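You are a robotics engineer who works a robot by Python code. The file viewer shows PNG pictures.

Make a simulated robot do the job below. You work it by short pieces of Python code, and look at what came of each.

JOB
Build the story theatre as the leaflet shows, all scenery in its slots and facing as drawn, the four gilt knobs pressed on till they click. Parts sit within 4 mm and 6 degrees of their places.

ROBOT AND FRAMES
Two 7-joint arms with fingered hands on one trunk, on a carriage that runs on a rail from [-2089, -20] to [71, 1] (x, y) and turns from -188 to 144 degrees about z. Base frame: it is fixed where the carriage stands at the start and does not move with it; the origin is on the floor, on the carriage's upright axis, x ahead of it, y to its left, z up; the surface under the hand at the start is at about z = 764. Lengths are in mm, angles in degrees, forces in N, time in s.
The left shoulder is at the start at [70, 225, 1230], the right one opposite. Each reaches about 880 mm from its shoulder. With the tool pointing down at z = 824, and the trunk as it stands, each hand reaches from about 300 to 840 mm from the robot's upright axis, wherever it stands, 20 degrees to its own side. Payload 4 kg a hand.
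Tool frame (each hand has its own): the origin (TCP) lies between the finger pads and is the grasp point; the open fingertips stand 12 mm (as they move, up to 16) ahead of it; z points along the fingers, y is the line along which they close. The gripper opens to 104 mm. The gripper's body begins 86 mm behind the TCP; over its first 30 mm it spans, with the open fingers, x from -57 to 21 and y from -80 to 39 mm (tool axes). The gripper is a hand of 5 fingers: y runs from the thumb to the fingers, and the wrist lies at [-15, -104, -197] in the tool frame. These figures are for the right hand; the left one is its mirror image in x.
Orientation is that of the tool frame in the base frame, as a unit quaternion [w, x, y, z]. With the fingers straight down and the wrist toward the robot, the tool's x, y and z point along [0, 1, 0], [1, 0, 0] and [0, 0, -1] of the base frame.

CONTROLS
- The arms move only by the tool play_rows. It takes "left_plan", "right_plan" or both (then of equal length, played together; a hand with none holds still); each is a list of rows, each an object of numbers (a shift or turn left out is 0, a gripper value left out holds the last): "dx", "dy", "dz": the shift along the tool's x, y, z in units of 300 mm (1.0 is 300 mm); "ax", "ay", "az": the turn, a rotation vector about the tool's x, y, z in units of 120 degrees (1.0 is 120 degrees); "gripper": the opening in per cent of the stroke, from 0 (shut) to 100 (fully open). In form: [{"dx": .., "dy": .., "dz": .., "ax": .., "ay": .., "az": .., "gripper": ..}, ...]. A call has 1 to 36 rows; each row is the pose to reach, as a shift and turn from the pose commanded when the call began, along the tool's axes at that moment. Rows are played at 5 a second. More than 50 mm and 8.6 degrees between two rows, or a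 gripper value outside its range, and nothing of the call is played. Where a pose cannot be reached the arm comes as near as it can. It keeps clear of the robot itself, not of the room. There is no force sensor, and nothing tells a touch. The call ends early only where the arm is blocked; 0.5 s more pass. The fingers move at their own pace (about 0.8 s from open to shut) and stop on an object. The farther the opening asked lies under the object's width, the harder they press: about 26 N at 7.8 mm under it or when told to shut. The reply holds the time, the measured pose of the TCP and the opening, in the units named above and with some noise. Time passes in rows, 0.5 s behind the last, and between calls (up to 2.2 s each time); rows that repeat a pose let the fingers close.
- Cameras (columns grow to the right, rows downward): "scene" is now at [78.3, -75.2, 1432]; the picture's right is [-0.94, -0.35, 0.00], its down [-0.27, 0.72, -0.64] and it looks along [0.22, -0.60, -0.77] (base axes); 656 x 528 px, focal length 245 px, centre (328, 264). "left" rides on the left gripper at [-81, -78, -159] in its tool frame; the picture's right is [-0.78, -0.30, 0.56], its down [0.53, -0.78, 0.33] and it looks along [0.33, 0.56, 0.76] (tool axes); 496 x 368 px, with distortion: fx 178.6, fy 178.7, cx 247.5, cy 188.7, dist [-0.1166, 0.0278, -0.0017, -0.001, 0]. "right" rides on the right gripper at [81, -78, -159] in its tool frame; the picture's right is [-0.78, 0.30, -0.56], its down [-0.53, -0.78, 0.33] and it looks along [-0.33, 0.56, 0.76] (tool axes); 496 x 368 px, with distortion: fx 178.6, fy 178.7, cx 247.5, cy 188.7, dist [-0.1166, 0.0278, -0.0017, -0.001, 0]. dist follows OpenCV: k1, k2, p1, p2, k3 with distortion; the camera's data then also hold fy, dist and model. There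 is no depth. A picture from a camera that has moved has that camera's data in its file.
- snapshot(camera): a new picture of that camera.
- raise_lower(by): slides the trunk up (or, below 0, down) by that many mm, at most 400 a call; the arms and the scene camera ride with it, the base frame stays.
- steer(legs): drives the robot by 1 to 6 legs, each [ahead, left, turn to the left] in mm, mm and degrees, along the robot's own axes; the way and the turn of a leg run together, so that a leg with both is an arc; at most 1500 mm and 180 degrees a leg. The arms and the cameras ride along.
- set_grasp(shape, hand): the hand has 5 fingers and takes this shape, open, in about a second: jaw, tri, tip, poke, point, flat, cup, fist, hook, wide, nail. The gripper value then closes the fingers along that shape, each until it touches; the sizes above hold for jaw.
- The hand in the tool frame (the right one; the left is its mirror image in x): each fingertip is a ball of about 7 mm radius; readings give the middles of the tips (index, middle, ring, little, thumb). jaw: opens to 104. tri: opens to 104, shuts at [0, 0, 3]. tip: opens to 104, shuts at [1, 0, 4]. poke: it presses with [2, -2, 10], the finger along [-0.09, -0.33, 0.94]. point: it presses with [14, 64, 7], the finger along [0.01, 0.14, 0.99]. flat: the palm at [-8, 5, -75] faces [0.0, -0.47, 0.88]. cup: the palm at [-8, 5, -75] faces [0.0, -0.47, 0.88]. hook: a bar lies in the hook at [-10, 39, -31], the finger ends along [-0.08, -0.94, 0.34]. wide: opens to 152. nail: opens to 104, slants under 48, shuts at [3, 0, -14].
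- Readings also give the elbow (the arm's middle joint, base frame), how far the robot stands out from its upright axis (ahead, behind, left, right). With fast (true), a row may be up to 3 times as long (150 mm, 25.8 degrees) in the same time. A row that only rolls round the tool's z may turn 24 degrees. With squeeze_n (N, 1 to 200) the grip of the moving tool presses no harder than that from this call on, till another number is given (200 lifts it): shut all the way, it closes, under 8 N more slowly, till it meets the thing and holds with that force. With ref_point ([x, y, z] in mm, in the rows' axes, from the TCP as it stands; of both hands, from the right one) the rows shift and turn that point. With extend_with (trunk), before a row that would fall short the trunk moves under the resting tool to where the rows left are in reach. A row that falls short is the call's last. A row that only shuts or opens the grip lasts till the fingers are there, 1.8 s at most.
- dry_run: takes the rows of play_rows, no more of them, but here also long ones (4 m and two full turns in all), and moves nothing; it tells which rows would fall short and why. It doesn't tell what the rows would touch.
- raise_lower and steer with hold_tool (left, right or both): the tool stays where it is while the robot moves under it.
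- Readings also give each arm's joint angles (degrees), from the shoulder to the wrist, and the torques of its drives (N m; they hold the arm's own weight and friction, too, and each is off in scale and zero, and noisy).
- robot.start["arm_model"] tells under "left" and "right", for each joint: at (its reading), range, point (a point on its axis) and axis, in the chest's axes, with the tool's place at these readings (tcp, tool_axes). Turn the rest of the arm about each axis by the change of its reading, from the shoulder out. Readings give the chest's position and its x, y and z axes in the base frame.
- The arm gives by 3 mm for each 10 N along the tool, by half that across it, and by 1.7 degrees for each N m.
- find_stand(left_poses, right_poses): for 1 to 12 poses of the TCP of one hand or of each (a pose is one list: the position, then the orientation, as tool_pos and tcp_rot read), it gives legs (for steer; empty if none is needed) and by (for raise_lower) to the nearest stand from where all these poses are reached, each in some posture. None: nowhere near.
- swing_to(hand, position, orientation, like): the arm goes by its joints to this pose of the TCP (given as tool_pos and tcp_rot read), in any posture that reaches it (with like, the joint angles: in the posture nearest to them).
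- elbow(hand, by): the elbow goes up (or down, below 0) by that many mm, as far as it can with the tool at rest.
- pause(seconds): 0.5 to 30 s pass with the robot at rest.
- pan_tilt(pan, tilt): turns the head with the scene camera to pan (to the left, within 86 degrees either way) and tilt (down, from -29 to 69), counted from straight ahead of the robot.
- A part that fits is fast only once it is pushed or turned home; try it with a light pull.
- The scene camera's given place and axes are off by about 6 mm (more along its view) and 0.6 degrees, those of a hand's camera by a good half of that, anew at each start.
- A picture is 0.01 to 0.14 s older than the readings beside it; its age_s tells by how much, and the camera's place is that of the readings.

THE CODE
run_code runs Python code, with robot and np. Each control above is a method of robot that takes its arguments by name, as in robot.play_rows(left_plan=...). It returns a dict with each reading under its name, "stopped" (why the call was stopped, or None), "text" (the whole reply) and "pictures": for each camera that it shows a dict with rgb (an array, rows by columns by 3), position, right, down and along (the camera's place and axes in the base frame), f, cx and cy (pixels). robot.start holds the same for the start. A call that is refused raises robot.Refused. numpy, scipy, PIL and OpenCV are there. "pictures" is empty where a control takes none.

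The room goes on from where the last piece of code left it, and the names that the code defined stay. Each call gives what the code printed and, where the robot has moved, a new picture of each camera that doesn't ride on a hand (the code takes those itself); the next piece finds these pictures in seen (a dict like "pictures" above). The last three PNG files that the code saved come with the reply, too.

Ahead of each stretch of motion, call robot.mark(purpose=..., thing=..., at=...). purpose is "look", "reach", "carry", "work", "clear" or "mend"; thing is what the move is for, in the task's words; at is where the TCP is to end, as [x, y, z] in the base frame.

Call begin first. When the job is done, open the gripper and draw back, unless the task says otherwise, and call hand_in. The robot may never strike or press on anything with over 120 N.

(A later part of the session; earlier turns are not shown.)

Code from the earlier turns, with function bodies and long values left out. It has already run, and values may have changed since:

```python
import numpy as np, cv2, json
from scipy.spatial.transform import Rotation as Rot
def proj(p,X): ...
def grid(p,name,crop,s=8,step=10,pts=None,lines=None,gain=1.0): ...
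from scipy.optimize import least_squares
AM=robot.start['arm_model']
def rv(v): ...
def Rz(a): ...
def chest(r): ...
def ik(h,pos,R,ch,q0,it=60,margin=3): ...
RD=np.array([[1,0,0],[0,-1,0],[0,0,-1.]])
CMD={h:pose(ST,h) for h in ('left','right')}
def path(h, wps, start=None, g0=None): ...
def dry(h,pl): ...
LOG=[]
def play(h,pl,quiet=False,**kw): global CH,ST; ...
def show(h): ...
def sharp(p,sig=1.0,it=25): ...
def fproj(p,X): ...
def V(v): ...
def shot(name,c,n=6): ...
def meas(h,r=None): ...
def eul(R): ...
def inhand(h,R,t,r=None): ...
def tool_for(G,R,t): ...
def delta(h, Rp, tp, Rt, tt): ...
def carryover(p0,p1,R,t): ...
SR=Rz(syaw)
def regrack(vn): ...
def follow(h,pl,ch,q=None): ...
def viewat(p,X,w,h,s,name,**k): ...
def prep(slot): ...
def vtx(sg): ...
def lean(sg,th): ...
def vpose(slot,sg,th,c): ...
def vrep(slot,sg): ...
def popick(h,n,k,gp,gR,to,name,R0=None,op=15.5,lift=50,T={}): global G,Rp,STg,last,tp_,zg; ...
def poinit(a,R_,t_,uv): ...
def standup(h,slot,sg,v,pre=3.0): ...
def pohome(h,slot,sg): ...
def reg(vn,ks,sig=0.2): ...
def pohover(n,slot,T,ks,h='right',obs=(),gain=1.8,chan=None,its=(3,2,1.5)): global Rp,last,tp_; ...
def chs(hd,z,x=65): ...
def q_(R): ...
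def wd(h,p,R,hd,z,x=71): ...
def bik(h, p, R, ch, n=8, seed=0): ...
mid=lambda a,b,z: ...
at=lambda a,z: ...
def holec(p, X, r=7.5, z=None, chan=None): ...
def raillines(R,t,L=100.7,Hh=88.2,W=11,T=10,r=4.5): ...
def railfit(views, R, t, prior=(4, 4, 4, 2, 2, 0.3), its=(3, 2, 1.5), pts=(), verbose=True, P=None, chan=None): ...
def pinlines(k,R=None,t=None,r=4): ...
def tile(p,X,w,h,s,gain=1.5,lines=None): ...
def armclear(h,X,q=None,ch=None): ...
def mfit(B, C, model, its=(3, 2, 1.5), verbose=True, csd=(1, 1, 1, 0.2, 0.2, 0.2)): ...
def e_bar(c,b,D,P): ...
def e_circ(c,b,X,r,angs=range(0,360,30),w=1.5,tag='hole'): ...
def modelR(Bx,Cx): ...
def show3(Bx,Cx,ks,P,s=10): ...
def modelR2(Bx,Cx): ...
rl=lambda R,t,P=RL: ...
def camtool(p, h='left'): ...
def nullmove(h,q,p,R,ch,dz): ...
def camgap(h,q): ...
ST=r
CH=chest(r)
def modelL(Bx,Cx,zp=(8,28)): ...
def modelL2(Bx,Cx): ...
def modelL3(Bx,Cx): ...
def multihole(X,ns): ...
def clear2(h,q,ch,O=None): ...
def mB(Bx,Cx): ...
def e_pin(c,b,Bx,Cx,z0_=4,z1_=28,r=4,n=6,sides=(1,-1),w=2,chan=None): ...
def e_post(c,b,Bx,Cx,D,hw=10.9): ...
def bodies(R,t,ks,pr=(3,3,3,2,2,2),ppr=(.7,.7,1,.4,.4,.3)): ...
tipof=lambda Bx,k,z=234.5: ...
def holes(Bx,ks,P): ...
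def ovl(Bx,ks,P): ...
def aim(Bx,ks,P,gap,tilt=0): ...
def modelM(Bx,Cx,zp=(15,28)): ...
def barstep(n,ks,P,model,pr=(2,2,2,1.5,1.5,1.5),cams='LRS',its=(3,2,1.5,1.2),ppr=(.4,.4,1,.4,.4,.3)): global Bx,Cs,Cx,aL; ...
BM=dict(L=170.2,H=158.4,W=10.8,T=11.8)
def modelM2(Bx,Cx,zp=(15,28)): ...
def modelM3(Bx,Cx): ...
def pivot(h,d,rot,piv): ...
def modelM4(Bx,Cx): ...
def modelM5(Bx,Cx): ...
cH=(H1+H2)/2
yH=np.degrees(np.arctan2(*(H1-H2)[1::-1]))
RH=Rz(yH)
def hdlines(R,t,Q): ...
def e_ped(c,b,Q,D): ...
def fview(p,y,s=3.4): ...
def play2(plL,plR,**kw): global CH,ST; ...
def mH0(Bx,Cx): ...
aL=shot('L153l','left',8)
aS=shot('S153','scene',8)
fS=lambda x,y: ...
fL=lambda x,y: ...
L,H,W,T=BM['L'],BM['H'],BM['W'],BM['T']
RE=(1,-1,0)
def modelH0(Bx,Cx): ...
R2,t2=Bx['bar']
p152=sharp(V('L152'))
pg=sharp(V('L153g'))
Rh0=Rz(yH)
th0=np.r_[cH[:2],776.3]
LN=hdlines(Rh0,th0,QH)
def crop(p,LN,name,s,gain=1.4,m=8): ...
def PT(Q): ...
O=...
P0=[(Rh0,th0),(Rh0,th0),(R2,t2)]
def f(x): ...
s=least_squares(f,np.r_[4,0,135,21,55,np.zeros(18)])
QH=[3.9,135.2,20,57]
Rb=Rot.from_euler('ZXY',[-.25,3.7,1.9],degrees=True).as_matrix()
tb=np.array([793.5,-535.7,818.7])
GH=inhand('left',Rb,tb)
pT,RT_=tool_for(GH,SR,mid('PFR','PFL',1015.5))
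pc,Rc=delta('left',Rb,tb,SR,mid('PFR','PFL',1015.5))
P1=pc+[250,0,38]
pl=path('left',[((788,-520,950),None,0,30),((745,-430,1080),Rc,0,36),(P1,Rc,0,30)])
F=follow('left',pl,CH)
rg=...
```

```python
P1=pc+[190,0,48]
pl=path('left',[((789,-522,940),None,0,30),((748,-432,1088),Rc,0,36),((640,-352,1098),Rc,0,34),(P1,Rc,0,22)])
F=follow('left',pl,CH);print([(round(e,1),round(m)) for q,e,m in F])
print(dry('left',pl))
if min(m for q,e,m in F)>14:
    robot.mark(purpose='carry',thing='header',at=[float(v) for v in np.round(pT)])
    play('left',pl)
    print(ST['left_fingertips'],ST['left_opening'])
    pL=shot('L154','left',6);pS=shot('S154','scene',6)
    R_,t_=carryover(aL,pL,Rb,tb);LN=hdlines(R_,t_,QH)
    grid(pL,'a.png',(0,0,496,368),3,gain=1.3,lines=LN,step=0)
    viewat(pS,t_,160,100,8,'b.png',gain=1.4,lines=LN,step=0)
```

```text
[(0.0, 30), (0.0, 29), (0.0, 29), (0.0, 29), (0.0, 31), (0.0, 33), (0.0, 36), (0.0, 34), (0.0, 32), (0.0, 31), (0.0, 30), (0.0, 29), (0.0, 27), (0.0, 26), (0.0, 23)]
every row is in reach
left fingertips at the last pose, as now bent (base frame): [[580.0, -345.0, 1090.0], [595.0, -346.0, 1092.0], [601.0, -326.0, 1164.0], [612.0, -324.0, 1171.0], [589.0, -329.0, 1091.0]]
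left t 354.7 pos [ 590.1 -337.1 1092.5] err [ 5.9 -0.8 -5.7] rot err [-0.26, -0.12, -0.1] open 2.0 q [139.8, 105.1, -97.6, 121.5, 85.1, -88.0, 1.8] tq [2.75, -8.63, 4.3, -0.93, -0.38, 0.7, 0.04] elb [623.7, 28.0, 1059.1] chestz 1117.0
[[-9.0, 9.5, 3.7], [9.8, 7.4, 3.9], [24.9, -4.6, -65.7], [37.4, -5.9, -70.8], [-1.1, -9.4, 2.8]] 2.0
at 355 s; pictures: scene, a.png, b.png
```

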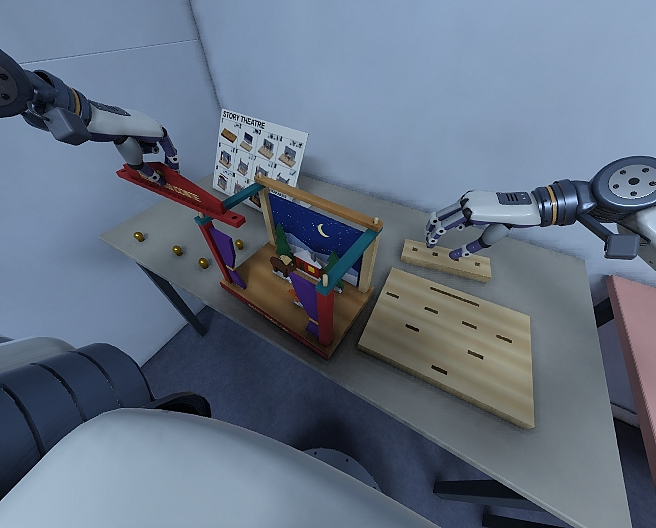

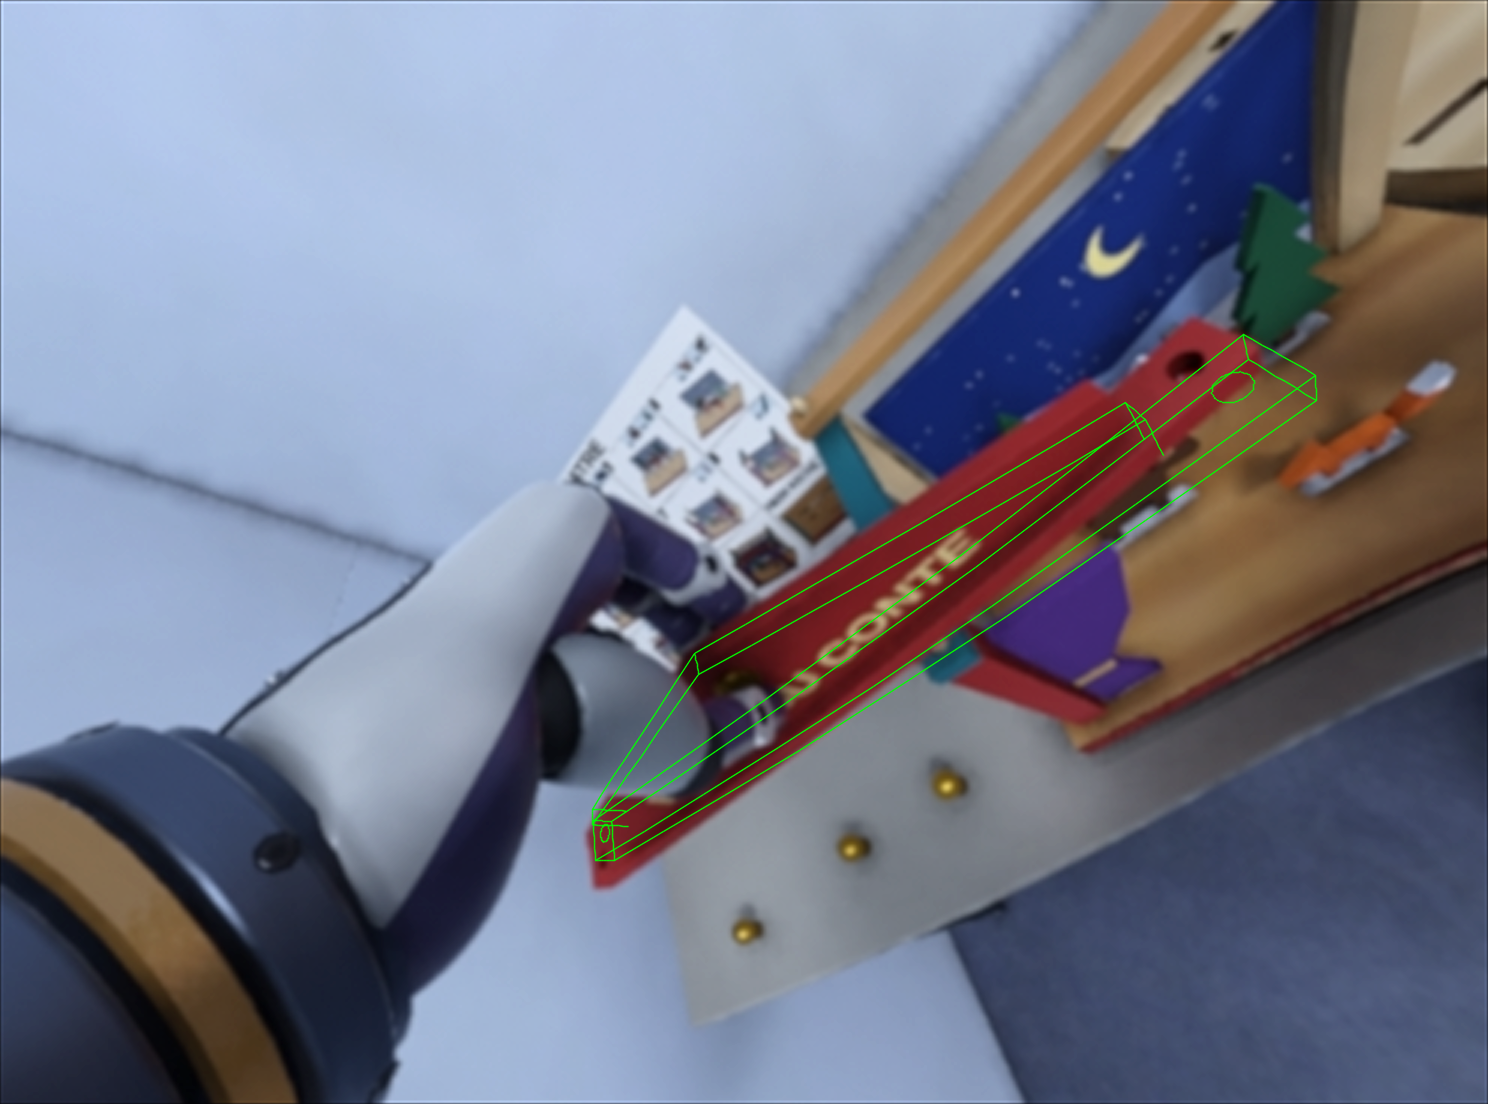

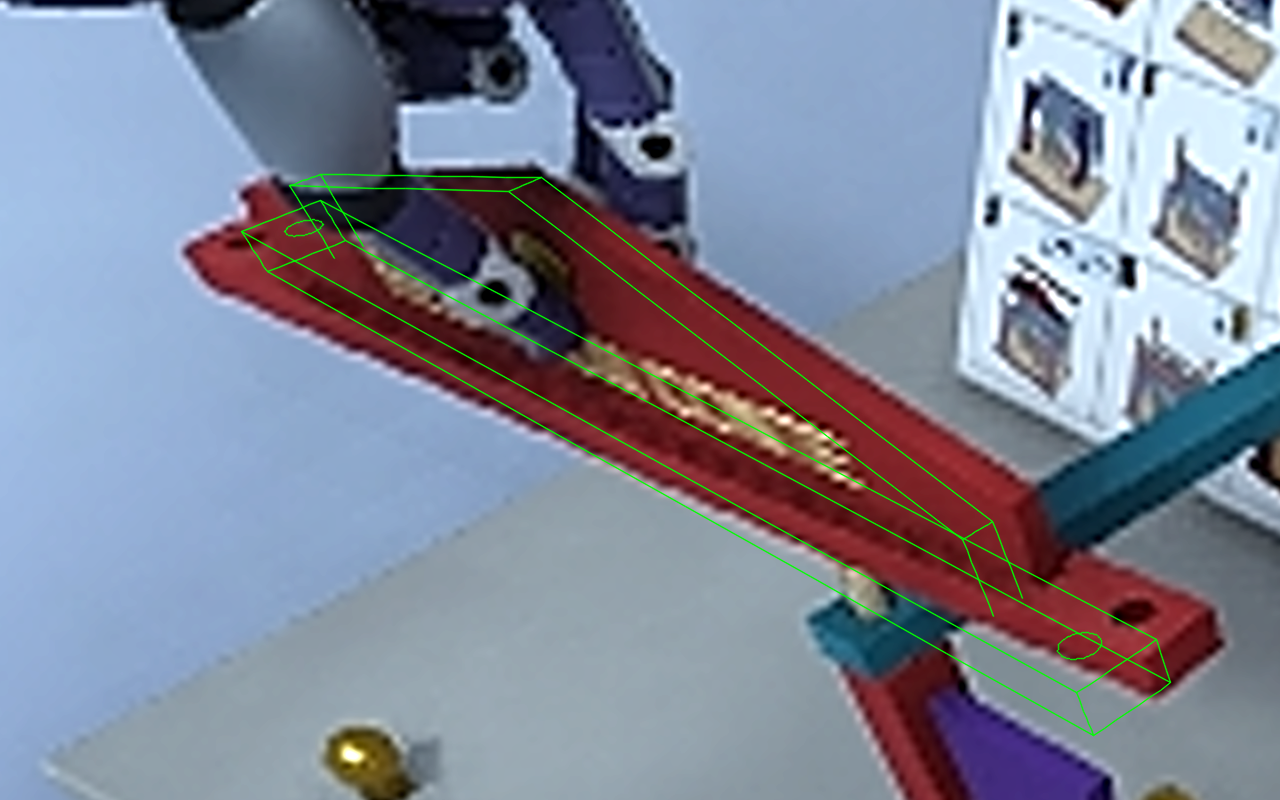

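```python
def ptfit(obs,R0,t0,pr=(3,6,10,5,5,5)):
    def f(x):
        R=rv(x[:3])@R0;t=t0+x[3:]
        return np.r_[np.concatenate([fproj(p,np.array([R@X+t]))[0]-uv for p,X,uv in obs]),0.5*x/np.array(pr)]
    s=least_squares(f,np.zeros(6));print(np.round(s.x,1),np.round(s.fun[:-6],1));return rv(s.x[:3])@R0,t0+s.x[3:]
u=proj(pS,t_)[0];c=(int(u[0]-80),int(u[1]-50))
obs=[(pL,(-L,-W,0),fL(1192,319)),(pL,(-H,0,0),fL(1186,365)),(pL,(L,W,-T),fL(612,886)),(pL,(H,0,0),fL(603,866)),(pL,(-135,-4.8,20),fL(1088,380)),
 (pS,(-H,0,0),fS(1133,611)),(pS,(-L,W,-T),fS(1157,697)),(pS,(L,W,-T),fS(205,288)),(pS,(L,W,0),fS(184,250)),(pS,(H,0,0),fS(238,243)),(pS,(-L,-W,0),fS(1214,605))]
R1,t1=ptfit(obs,R_,t_);print(eul(R1),t1,inhand('left',R1,t1)[1])
def e_gab(c,b,D):
    E={'k-':((-135.2,-4.8,20),(0,-4.8,57)),'k+':((0,-4.8,57),(135.2,-4.8,20))}
    return [(c,b,*E[k],dict(n=v[2],t0=v[0],t1=v[1],tag=k,chan=(v[3] if len(v)>3 else None))) for k,v in D.items()]
def modelH1(Bx,Cx):
    m=e_bar('L','bar',{'t-':(.01,.08,4,RE),'b+':(.02,.95,24,RE),'et-':(.2,.8,4,RE),'eb+':(.2,.8,0,RE),'v++':(.2,.8,3,RE),'et+':(.2,.8,3,RE)},BM)+e_gab('L','bar',{'k-':(.05,.85,10,RE)})
    m+=e_bar('S','bar',{'b+':(.03,.97,16,RE),'eb-':(.2,.8,3,RE),'t-':(.01,.08,3,RE),'et+':(.2,.8,2,RE),'v++':(.2,.8,2,RE),'v--':(.2,.8,2,RE)},BM)+e_gab('S','bar',{'k-':(.05,.75,6,RE)})+e_circ('S','bar',(-H,0,0),4.6,w=1.2)
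    return [e for e in m if e[4]['n']]
Cs={'L':sharp(pL),'S':pS}
Bx,Cx=mfit({'bar':[R1,t1,(3,3,3,3,3,3)]},Cs,modelH1,its=(2,1.5,1.5))
R2,t2=Bx['bar'];print(eul(R2),t2,inhand('left',R2,t2)[1],[R2@[s*L,0,-T]+t2 for s in(-1,1)])
LN=hdlines(R2,t2,QH)
grid(Cx['L'],'a.png',(170,90,460,300),5,gain=1.3,lines=LN,step=0)
viewat(Cx['S'],t2,150,80,9,'b.png',gain=1.4,lines=LN,step=0)
pR=shot('R154','right',6);grid(pR,'c.png',(0,0,496,368),3,gain=1.3,lines=LN,step=0)
```

```text
[-0.5 -0.8  5.5  0.4 -0.4  0.2] [-0.6 -0.4  0.1 -0.1  0.6  1.2 -0.1 -1.6  0.2  0.3  0.2  0.3 -0.2  0.5 -0.1  0.1 -0.9 -0.3  0.6 -0.2 -0.5 -0.1]
[ 1.5 -0.5 -1.2] [ 587.  -337.5 1059.9] [-9.8 -3.5 31.1]
L:bar:t- 4 0.01/0.09; L:bar:b+ 24 -0.02/0.13; L:bar:et- 4 -0.06/0.15; L:bar:v++ 3 0.05/0.07; L:bar:et+ 3 0.04/0.04; L:bar:k- 10 -0.07/0.21; S:bar:b+ 16 -0.05/0.07; S:bar:eb- 3 0.13/0.04; S:bar:t- 3 0.00/0.02; S:bar:et+ 2 0.01/0.11; S:bar:v++ 2 0.04/0.09; S:bar:v-- 2 0.01/0.11; S:bar:k- 6 0.08/0.01; S:bar:hole 12 0.18/0.09
cams {'L': [0.03, 0.08, -0.32, -0.02, -0.03, 0.0], 'S': [-0.01, -0.04, 0.21, 0.01, -0.02, -0.01]}
[ 1.2 -0.  -1.2] [ 586.8 -337.9 1060.8] [-9.8 -3.  30.2] [array([ 416.9, -341.6, 1045.6]), array([ 757.1, -334.2, 1052.4])]
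at 355 s; pictures: a.png, b.png, c.png
```

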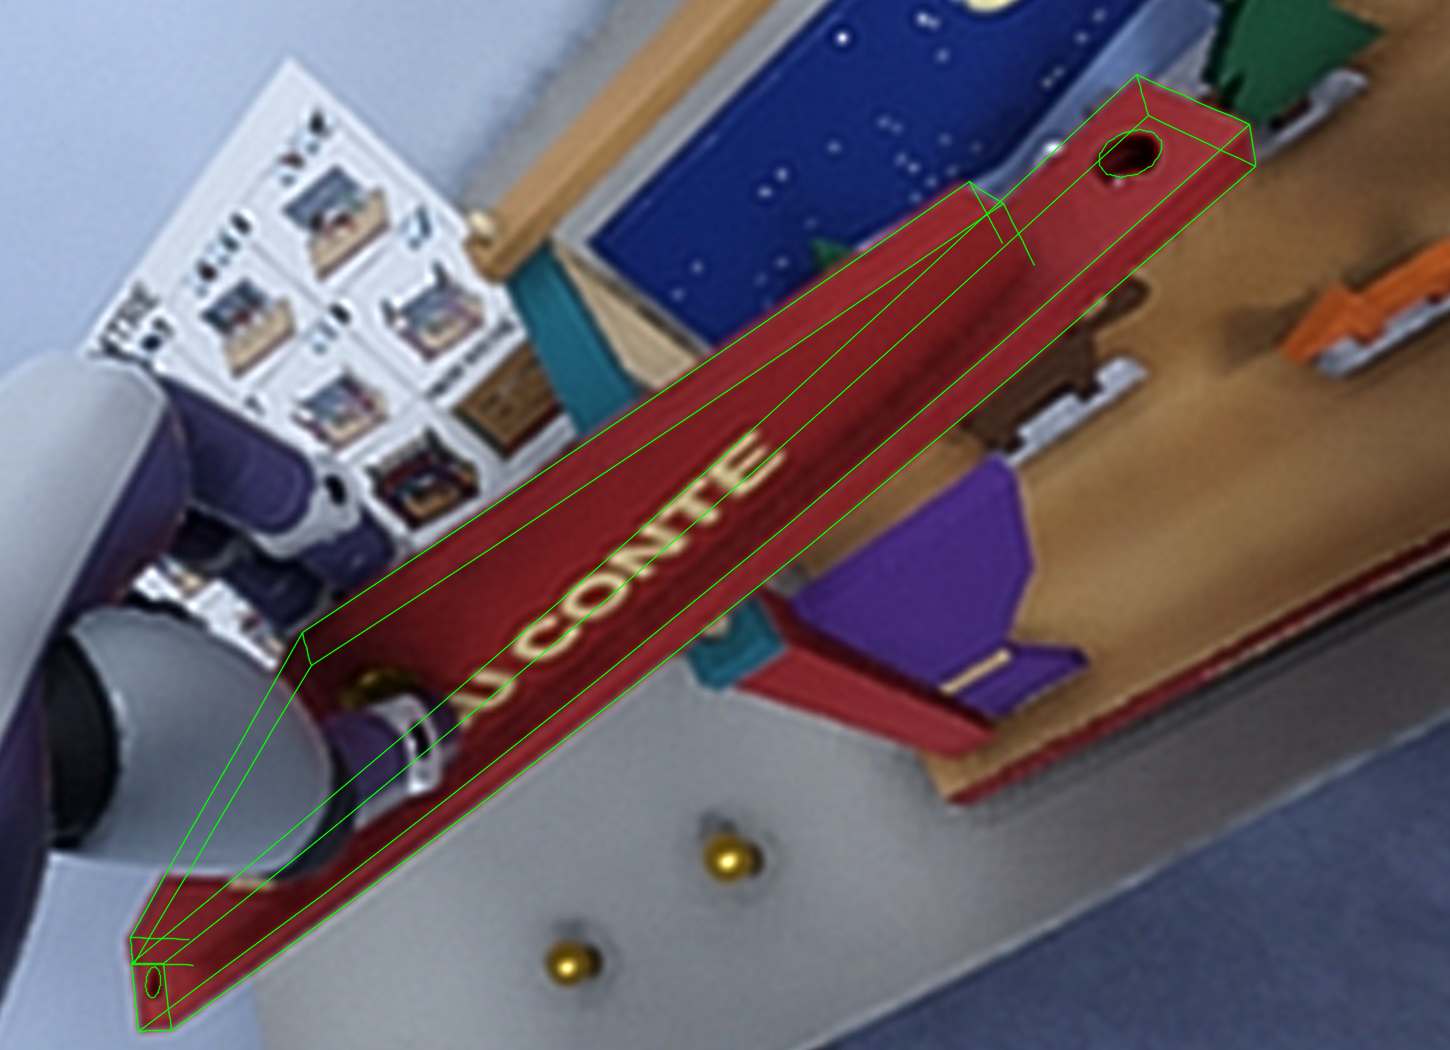

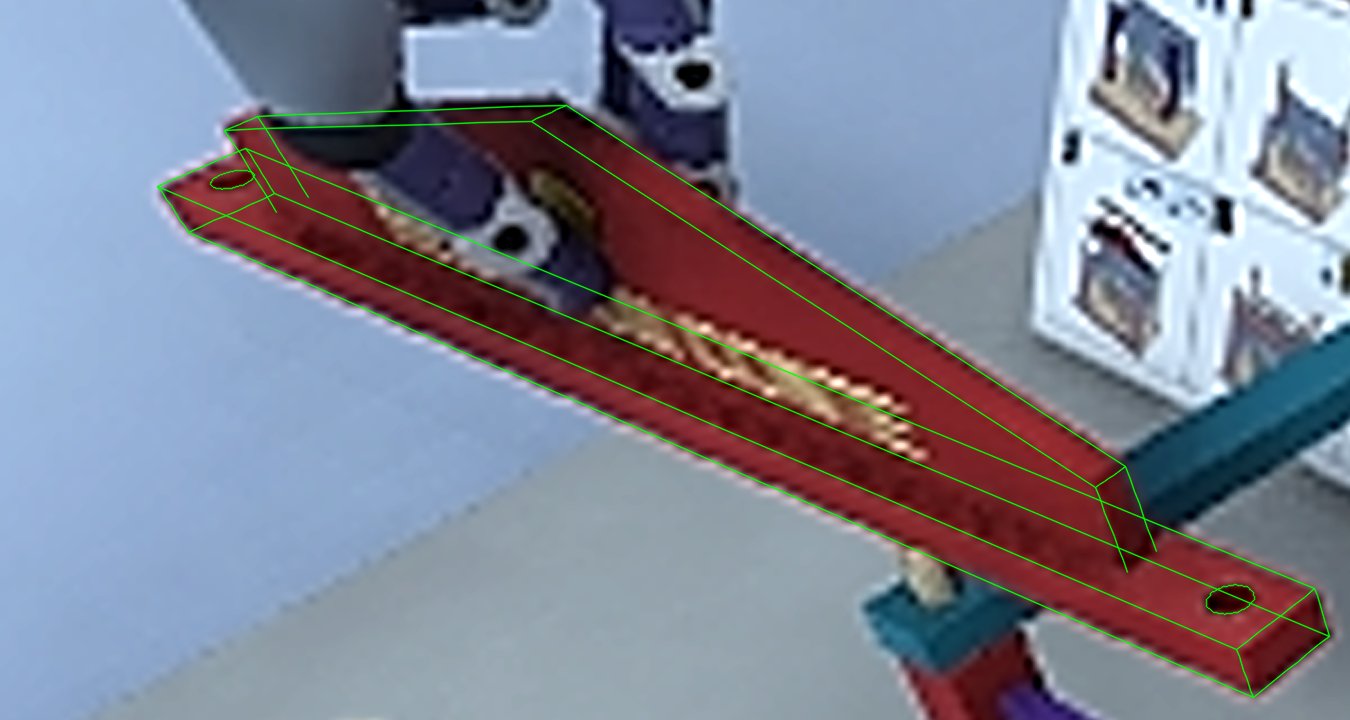

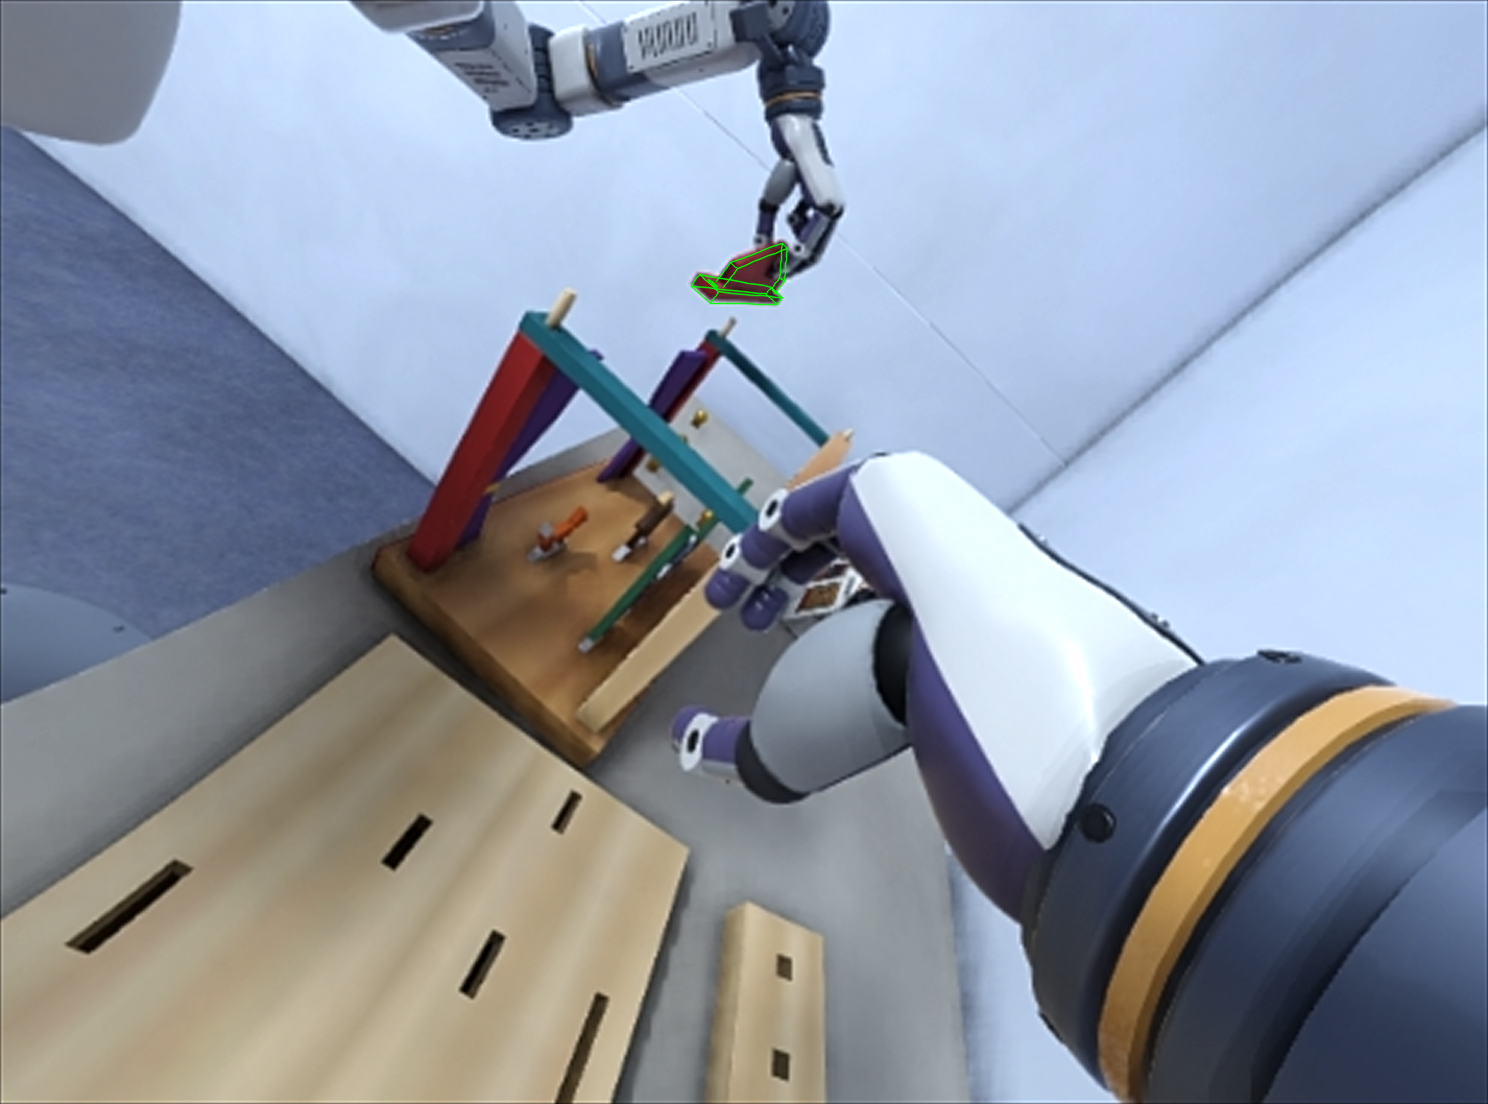

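```python
print(ST['right_elbow'],ST['right_joint angles'])
def steer(dx,hold=None,turn=0):
    global ST,CH
    hd=np.degrees(np.arctan2(CH[1][1,0],CH[1][0,0]));v=Rz(-hd)@[dx,dx*0.0097,0]
    old={h:meas(h) for h in('left','right')};ch0=CH
    r=robot.steer(legs=[[float(v[0]),float(v[1]),turn]],**({'hold_tool':hold} if hold else {}));ST=r;CH=chest(r);LOG.append(r['text'])
    for h in old:
        p,R=meas(h);print(h,'moved',p-old[h][0],'turn',np.round(np.degrees(Rot.from_matrix(R@old[h][1].T).as_rotvec()),2))
        if hold in(h,'both'): CMD[h]=(CMD[h][0]+p-old[h][0],CMD[h][1])
        else:
            M=CH[1]@ch0[1].T;CMD[h]=(CH[0]+M@(CMD[h][0]-ch0[0]),M@CMD[h][1])
    print(r['stopped'],CH[0],'heading',hd,np.degrees(np.arctan2(CH[1][1,0],CH[1][0,0])));return r
robot.mark(purpose='carry',thing='header',at=[float(v) for v in np.round(pT)])
r=steer(-190,'right');show('left');show('right');print(ST['left_fingertips'])
aL=Cs['L']
pL=shot('L155','left',8);pS=shot('S155','scene',8);pR=shot('R155','right',8)
R_,t_=carryover(aL,pL,R2,t2);LN=hdlines(R_,t_,QH)+pinlines('PFR')+pinlines('PFL')
grid(pL,'a.png',(170,60,496,320),4,gain=1.3,lines=LN,step=0)
viewat(pS,t_+[-30,0,-30],190,130,7,'b.png',gain=1.4,lines=LN,step=0)
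viewat(pR,t_+[-70,0,-30],140,110,9,'c.png',gain=1.3,lines=LN,step=0)
```

```text
[-318.4, -379.6, 1059.0] [77.0, 38.5, -66.1, 92.7, 127.5, -64.1, -53.0]
left moved [-179.2   -1.1   -1. ] turn [0.2 0.1 0.1]
right moved [10.2 -0.5 -0.8] turn [-0.1  0.1  0.3]
None [-117.3   -2.2 1114.5] heading -84.42223897239775 -84.24379965283535
left t 358.9 pos [ 410.9 -338.2 1091.5] err [ 9.3 -0.5 -3.7] rot err [-0.08, -0.15, -0.03] open 2.3 q [142.3, 104.9, -99.4, 121.2, 85.1, -88.9, 1.7] tq [3.22, -8.59, 4.32, -0.69, -0.4, 0.81, 0.0] elb [442.9, 24.3, 1058.0] chestz 1114.5
right t 358.9 pos [ 103.4 -508.7 1012.6] err [-1.8 -3.2 -6.6] rot err [-0.04, -0.12, -0.12] open 37.1 q [82.4, 11.1, -72.2, 75.4, 119.2, -55.2, -46.0] tq [17.55, -0.05, 9.19, 1.58, 0.77, 0.54, 0.03] elb [-346.2, -429.8, 1074.4] chestz 1114.5
[[-8.8, 8.3, 3.1], [6.4, 7.9, 5.2], [24.9, -4.6, -65.7], [37.4, -5.9, -70.8], [-0.2, -9.3, 2.6]]
at 359 s; pictures: scene, a.png, b.png, c.png
```

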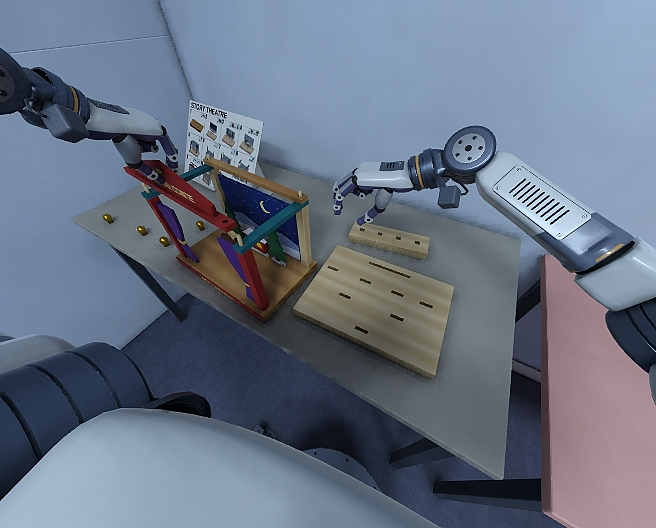

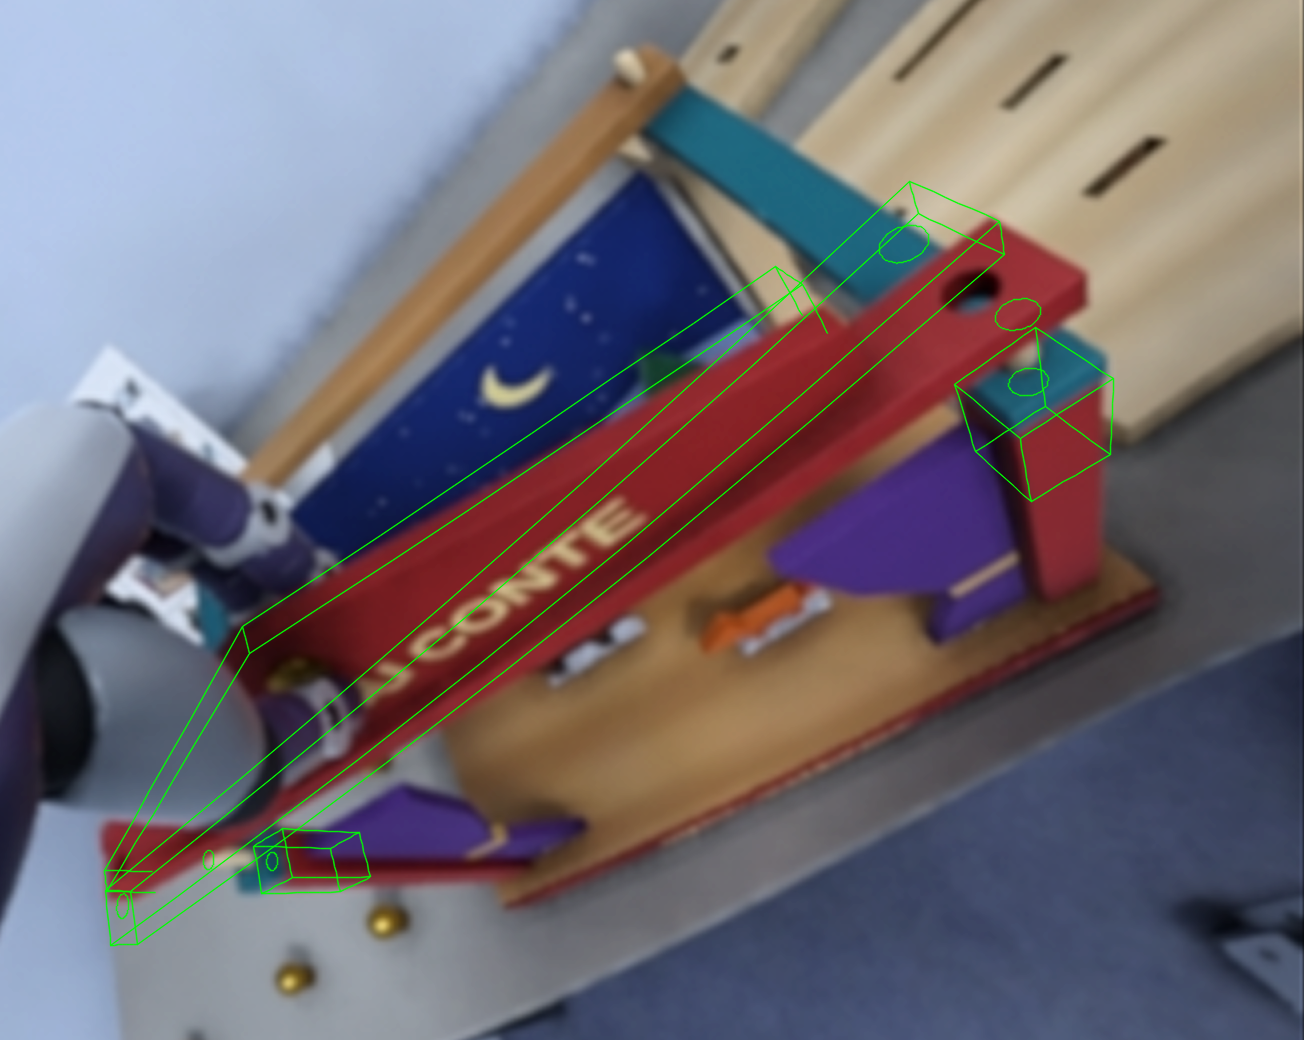

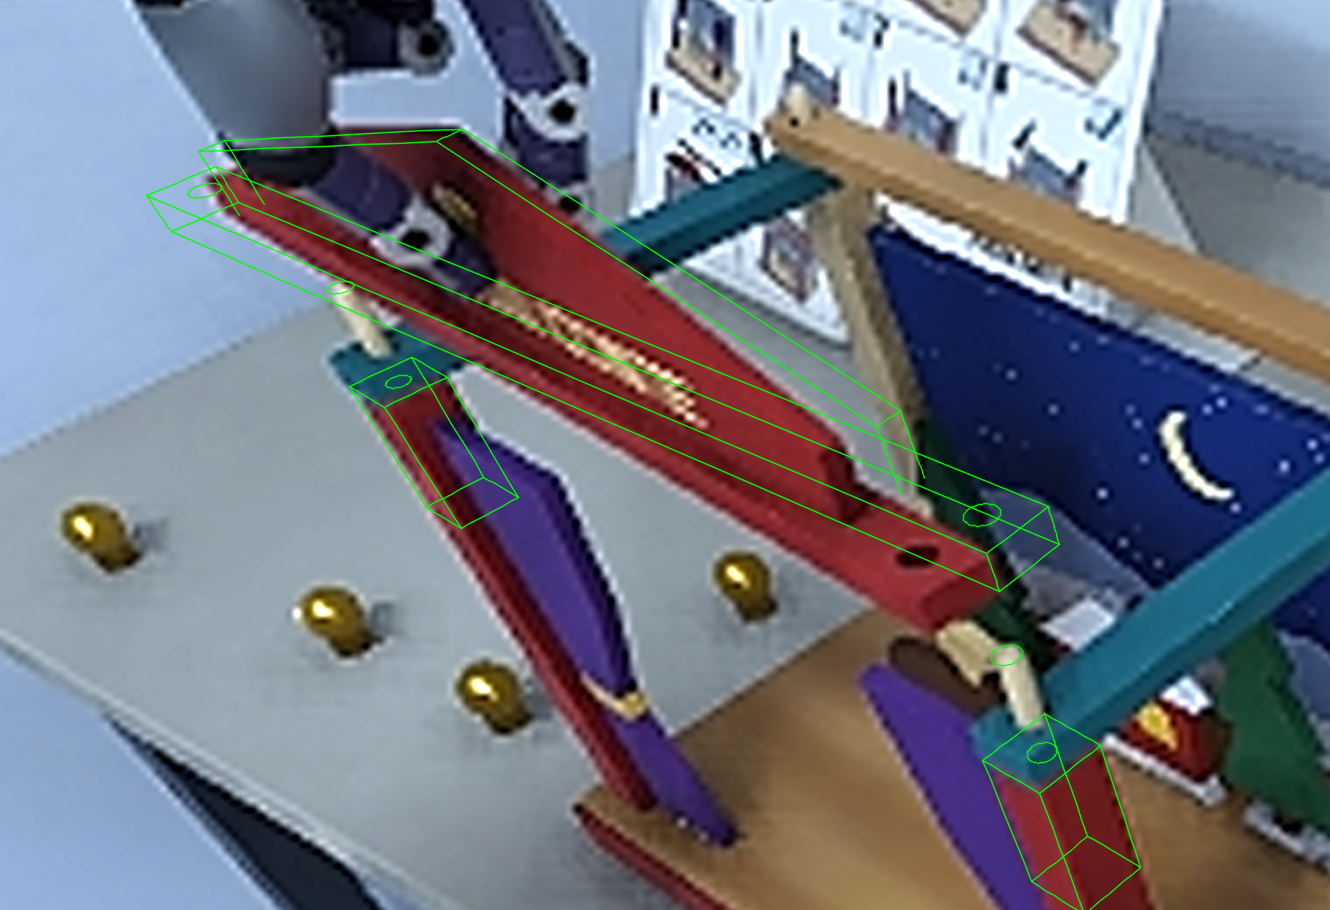

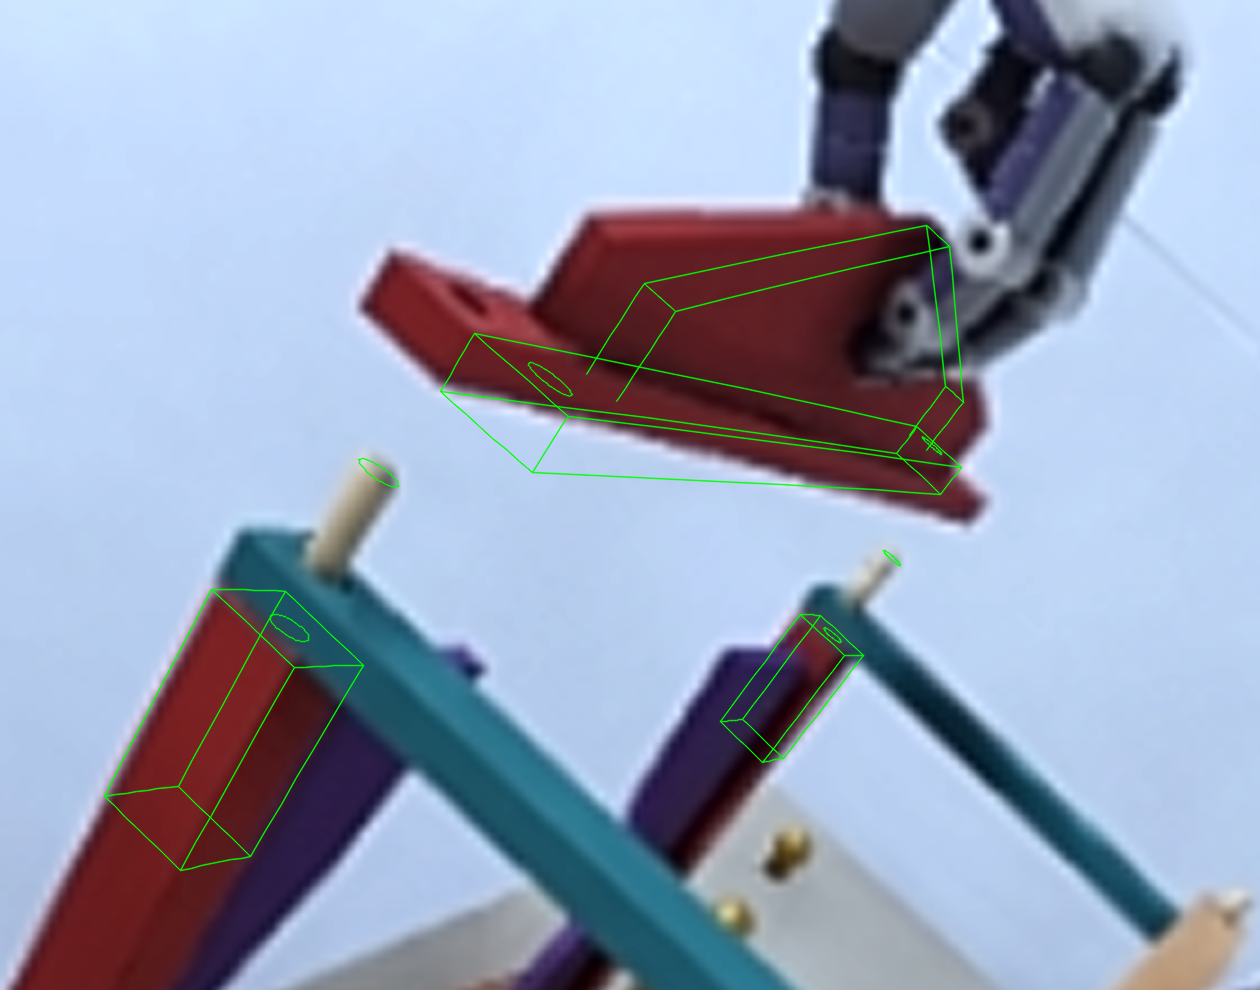

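```python
for i in range(6):
    r=robot.snapshot(camera='left');p=r['pictures']['left'];im=p['rgb'].astype(float)[100:150,385:440]
    w=np.clip(45-im[...,0],0,None);yy,xx=np.mgrid[100:150,385:440]
    print(r.get('time_s'),r.get('left_fingertips'),r.get('left_opening'),np.round([(w*xx).sum()/w.sum(),(w*yy).sum()/w.sum()],2))
im=pL['rgb'].astype(float)[100:150,385:440];w=np.clip(45-im[...,0],0,None);print(np.round([(w*xx).sum()/w.sum(),(w*yy).sum()/w.sum()],2))
import re
for t in LOG[-8:]: print(re.findall(r'left[^\n]*fingertips[^\n]*|time[^\n]{0,20}',t)[:3])
print(LOG[-1])
```

```text
None None None [399.7 127. ]
None None None [399.6 127. ]
None None None [399.6 126.9]
None None None [399.9 127. ]
None None None [399.6 127. ]
None None None [399.7 126.9]
[399.6 127. ]
['time_s: 343.1', 'left_fingertips: [[-9.2, 22.3, 4.2], [10.1, 21.3, 4.3], [24.8, -5.0, -64.4], [37.4, -6.7, -68.8], [0.2, -25.1, 2.9]]']
['time_s: 346.9', 'left_fingertips: [[-7.5, 22.6, 4.4], [10.1, 21.3, 4.3], [25.1, -6.7, -55.5], [37.6, -7.7, -61.9], [0.1, -22.8, 3.1]]']
['time_s: 347.7', 'left_fingertips: [[-7.2, 15.3, 2.0], [8.8, 16.5, 1.8], [24.5, -6.7, -58.1], [36.1, -7.9, -64.7], [-0.7, -8.9, -1.5]]']
['time_s: 348.8', 'left_fingertips: [[-7.7, 16.8, 3.8], [9.4, 17.2, 4.4], [25.3, -6.8, -54.8], [36.1, -7.7, -61.8], [0.7, -17.9, 3.3]]']
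['time_s: 349.9', 'left_fingertips: [[-8.5, 7.2, 4.3], [8.7, 8.7, 4.7], [25.1, -6.4, -56.0], [35.9, -8.1, -63.5], [-0.5, -10.8, 3.4]]']
['time_s: 351.3', 'left_fingertips: [[-9.5, 7.5, 3.4], [5.6, 7.2, 5.3], [24.9, -4.6, -65.7], [37.4, -5.9, -70.8], [-1.1, -9.4, 2.8]]']
['time_s: 354.7', 'left_fingertips: [[-9.0, 9.5, 3.7], [9.8, 7.4, 3.9], [24.9, -4.6, -65.7], [37.4, -5.9, -70.8], [-1.1, -9.4, 2.8]]']
['time_s: 358.9', 'left_fingertips: [[-8.8, 8.3, 3.1], [6.4, 7.9, 5.2], [24.9, -4.6, -65.7], [37.4, -5.9, -70.8], [-0.2, -9.3, 2.6]]']
time_s: 358.9
left_tool_pos: [410.9, -338.2, 1091.5]
left_tcp_rot: [0.066, 0.992, -0.035, 0.102]
left_opening: 2.3
left_shape: tri
left_fingertips: [[-8.8, 8.3, 3.1], [6.4, 7.9, 5.2], [24.9, -4.6, -65.7], [37.4, -5.9, -70.8], [-0.2, -9.3, 2.6]]
left_joint angles: [142.3, 104.9, -99.4, 121.2, 85.1, -88.9, 1.7]
left_joint torques: [3.22, -8.59, 4.32, -0.69, -0.4, 0.81, 0.0]
left_elbow: [442.9, 24.3, 1058.0]
right_tool_pos: [103.4, -508.7, 1012.6]
right_tcp_rot: [0.133, 0.595, 0.774, 0.172]
right_opening: 37.1
right_shape: tri
right_fingertips: [[9.1, 24.7, 3.4], [-8.9, 25.8, 4.1], [-24.7, -6.9, -55.1], [-37.0, -8.6, -62.1], [-0.6, -26.1, 2.7]]
right_joint angles: [82.4, 11.1, -72.2, 75.4, 119.2, -55.2, -46.0]
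right_joint torques: [17.55, -0.05, 9.19, 1.58, 0.77, 0.54, 0.03]
right_elbow: [-346.2, -429.8, 1074.4]
trunk travel left (down, up): [-609.0, 331.0]
robot x, y, heading: [-117.6, -0.7, -84.5]
stands out: [627.0, 325.0, 621.0, 2195.0]
chest position: [-117.3, -2.2, 1114.5]
chest axes: [[0.1003, -0.995, -0.0006], [0.995, 0.1003, -0.0004], [0.0005, -0.0005, 1.0]]
head pan, tilt: [25.0, 48.1]
at 359 s; pictures: none, as the robot has not moved
```

```python
def org(p,X,w,h,s):
    u=proj(p,X)[0];c=(int(u[0]-w/2),int(u[1]-h/2));return lambda x,y:(c[0]+(x-(s-1)/2)/s,c[1]+(y-(s-1)/2)/s)
fS=org(pS,t_+[-30,0,-30],190,130,7);fR=org(pR,t_+[-70,0,-30],140,110,9);fL=lambda x,y:(170+(x-1.5)/4,60+(y-1.5)/4)
obs=[(pL,(-L,-W,0),fL(995,217)),(pL,(-L,W,0),fL(1087,272)),(pL,(-L,W,-T),fL(1087,303)),(pL,(-H,0,0),fL(970,291)),
 (pS,(-H,0,0),fS(917,557)),(pS,(-L,W,-T),fS(929,632)),(pS,(L,W,0),fS(206,181)),
 (pR,(-L,W,0),fR(392,250)),(pR,(-L,W,-T),fR(359,306)),(pR,(-H,0,0),fR(466,299)),(pR,(L,-W,-T),fR(968,525))]
R1,t1=ptfit(obs,R_,t_);print(eul(R1),t1,inhand('left',R1,t1)[1])
ks=('PFR','PFL')
def modelH2(Bx,Cx,zp=(15,28)):
    m=e_bar('L','bar',{'t-':(.01,.08,4,RE),'b+':(.12,.5,12,RE),'b+2':(.72,.97,6,RE),'et-':(.2,.8,4,RE),'v-+':(.2,.8,2,RE),'v++':(.2,.8,3,RE),'et+':(.2,.8,3,RE)},BM)+e_gab('L','bar',{'k-':(.15,.85,10,RE)})
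    m+=e_post('L','PFR',Bx,Cx,dict(near=(.2,.8,0),back=(.2,.8,6,RE),far=(.2,.8,6)))+e_post('L','PFL',Bx,Cx,dict(far=(.15,.8,8,RE)))+e_pin('L','PFL',Bx,Cx,*zp,w=1.5)
    m+=e_bar('S','bar',{'b+':(.03,.97,16,RE),'eb-':(.2,.8,3,RE),'t-':(.01,.08,3,RE),'v++':(.2,.8,2,RE),'v--':(.2,.8,2,RE)},BM)+e_gab('S','bar',{'k-':(.05,.75,6,RE)})+e_circ('S','bar',(-H,0,0),4.6,w=1.2)
    m+=e_pin('S','PFR',Bx,Cx,*zp,w=1.5)+e_pin('S','PFL',Bx,Cx,*zp,w=1.2)+e_post('S','PFR',Bx,Cx,dict(back=(.15,.8,8,RE),far=(.15,.8,8)))+e_post('S','PFL',Bx,Cx,dict(far=(.15,.8,8,RE)))
    m+=e_bar('R','bar',{'v-+':(.2,.8,3,RE),'eb-':(.15,.85,5,RE),'b-':(.03,.95,12,RE),'t+':(.01,.09,4,RE),'v+-':(.2,.8,2,RE)},BM)+e_gab('R','bar',{})
    m+=e_pin('R','PFR',Bx,Cx,*zp)+e_pin('R','PFL',Bx,Cx,*zp,w=1.2)+e_post('R','PFR',Bx,Cx,dict(far=(.05,.8,8,RE),back=(.05,.8,0)))
    return [e for e in m if e[4]['n']]
Cs={'L':sharp(pL),'R':pR,'S':pS}
Bx,Cx=mfit(bodies(R1,t1,ks,(3,3,3,3,3,3)),Cs,modelH2,its=(2.5,2,1.5,1.2),csd=(2,1,1,.2,.2,.2));holes(Bx,ks,BM)
def dbg(model,Bx,Cx,c,name,X,w,h,s):
    LN=[[Bx[b][0]@(np.array(A)+(np.array(B)-np.array(A))*t)+Bx[b][1] for t in((k['t0'],k['t1']) if k['t0']!=k['t1'] else (0,1))] for cc,b,A,B,k in model(Bx,Cx) if cc==c]
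    viewat(Cx[c],X,w,h,s,name,gain=1.4,lines=LN,step=0)
dbg(modelH2,Bx,Cx,'L','a.png',t1+[-70,0,-20],290,220,5);dbg(modelH2,Bx,Cx,'S','b.png',t1+[-50,0,-70],170,160,7);dbg(modelH2,Bx,Cx,'R','c.png',t1+[-100,0,-50],150,130,9)
```

```text
[ 0.3  0.7 -6.2  0.6  1.9 -0.8] [-1.  -0.2  0.5  0.4  0.6  1.1  1.2 -0.6  0.3 -0.9  0.1 -0.2 -0.3 -0.1  0.7  0.2  0.7  0.5  1.3  0.6  0.   0.7]
[-4.9  0.3 -0.3] [ 406.3 -337.1 1060.4] [-11.   -4.5  29.2]
L:bar:t- 4 -0.05/0.15; L:bar:b+ 12 0.08/0.10; L:bar:b+2 6 0.02/0.06; L:bar:et- 4 -0.00/0.04; L:bar:v-+ 2 0.05/0.10; L:bar:v++ 3 -0.04/0.12; L:bar:et+ 3 0.05/0.16; L:bar:k- 10 -0.18/0.16; L:PFR:far 6 -0.03/0.16; L:PFL:far 8 0.03/0.06; L:PFL:pin+1 5 0.63/0.27; L:PFL:pin-1 6 -0.27/0.12; S:bar:b+ 16 -0.06/0.07; S:bar:eb- 3 0.16/0.09; S:bar:t- 3 -0.10/0.10; S:bar:v++ 2 -0.05/0.12; S:bar:v-- 2 -0.20/0.07; S:bar:k- 6 0.19/0.03; S:bar:hole 12 0.12/0.13; S:PFR:pin+1 6 0.17/0.14; S:PFR:pin-1 6 -0.18/0.04; S:PFL:pin+1 6 0.90/1.12; S:PFL:pin-1 6 -0.06/0.02; S:PFR:back 8 -0.12/0.05; S:PFR:far 8 0.13/0.13; S:PFL:far 8 0.01/0.09; R:bar:v-+ 3 -0.10/0.03; R:bar:eb- 5 0.00/0.07; R:bar:b- 12 0.06/0.14; R:bar:t+ 4 -0.23/0.04; R:bar:v+- 2 0.01/0.09; R:PFR:pin+1 6 0.42/0.18; R:PFR:pin-1 6 -0.89/0.49; R:PFL:pin+1 6 0.10/0.03; R:PFL:pin-1 2 -0.81/0.01; R:PFR:far 8 -0.04/0.24
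cams {'L': [0.21, 1.23, -0.75, 0.06, -0.03, 0.05], 'R': [-2.24, -0.78, 0.02, -0.02, -0.0, -0.12], 'S': [-0.64, 0.1, 0.63, 0.02, -0.04, 0.07]}
bar eul [-1.1  1.8 -0.7] centre [ 406.5 -336.5 1060.8]
PFR hole bottom - pin tip [10.3  7.8 20.4]  tip - nominal [ 0.8 -0.4 -0. ]
PFL hole bottom - pin tip [ 7.8  2.1 24.5]  tip - nominal [ 3.3 -0.6 -0. ]
at 359 s; pictures: a.png, b.png, c.png
```

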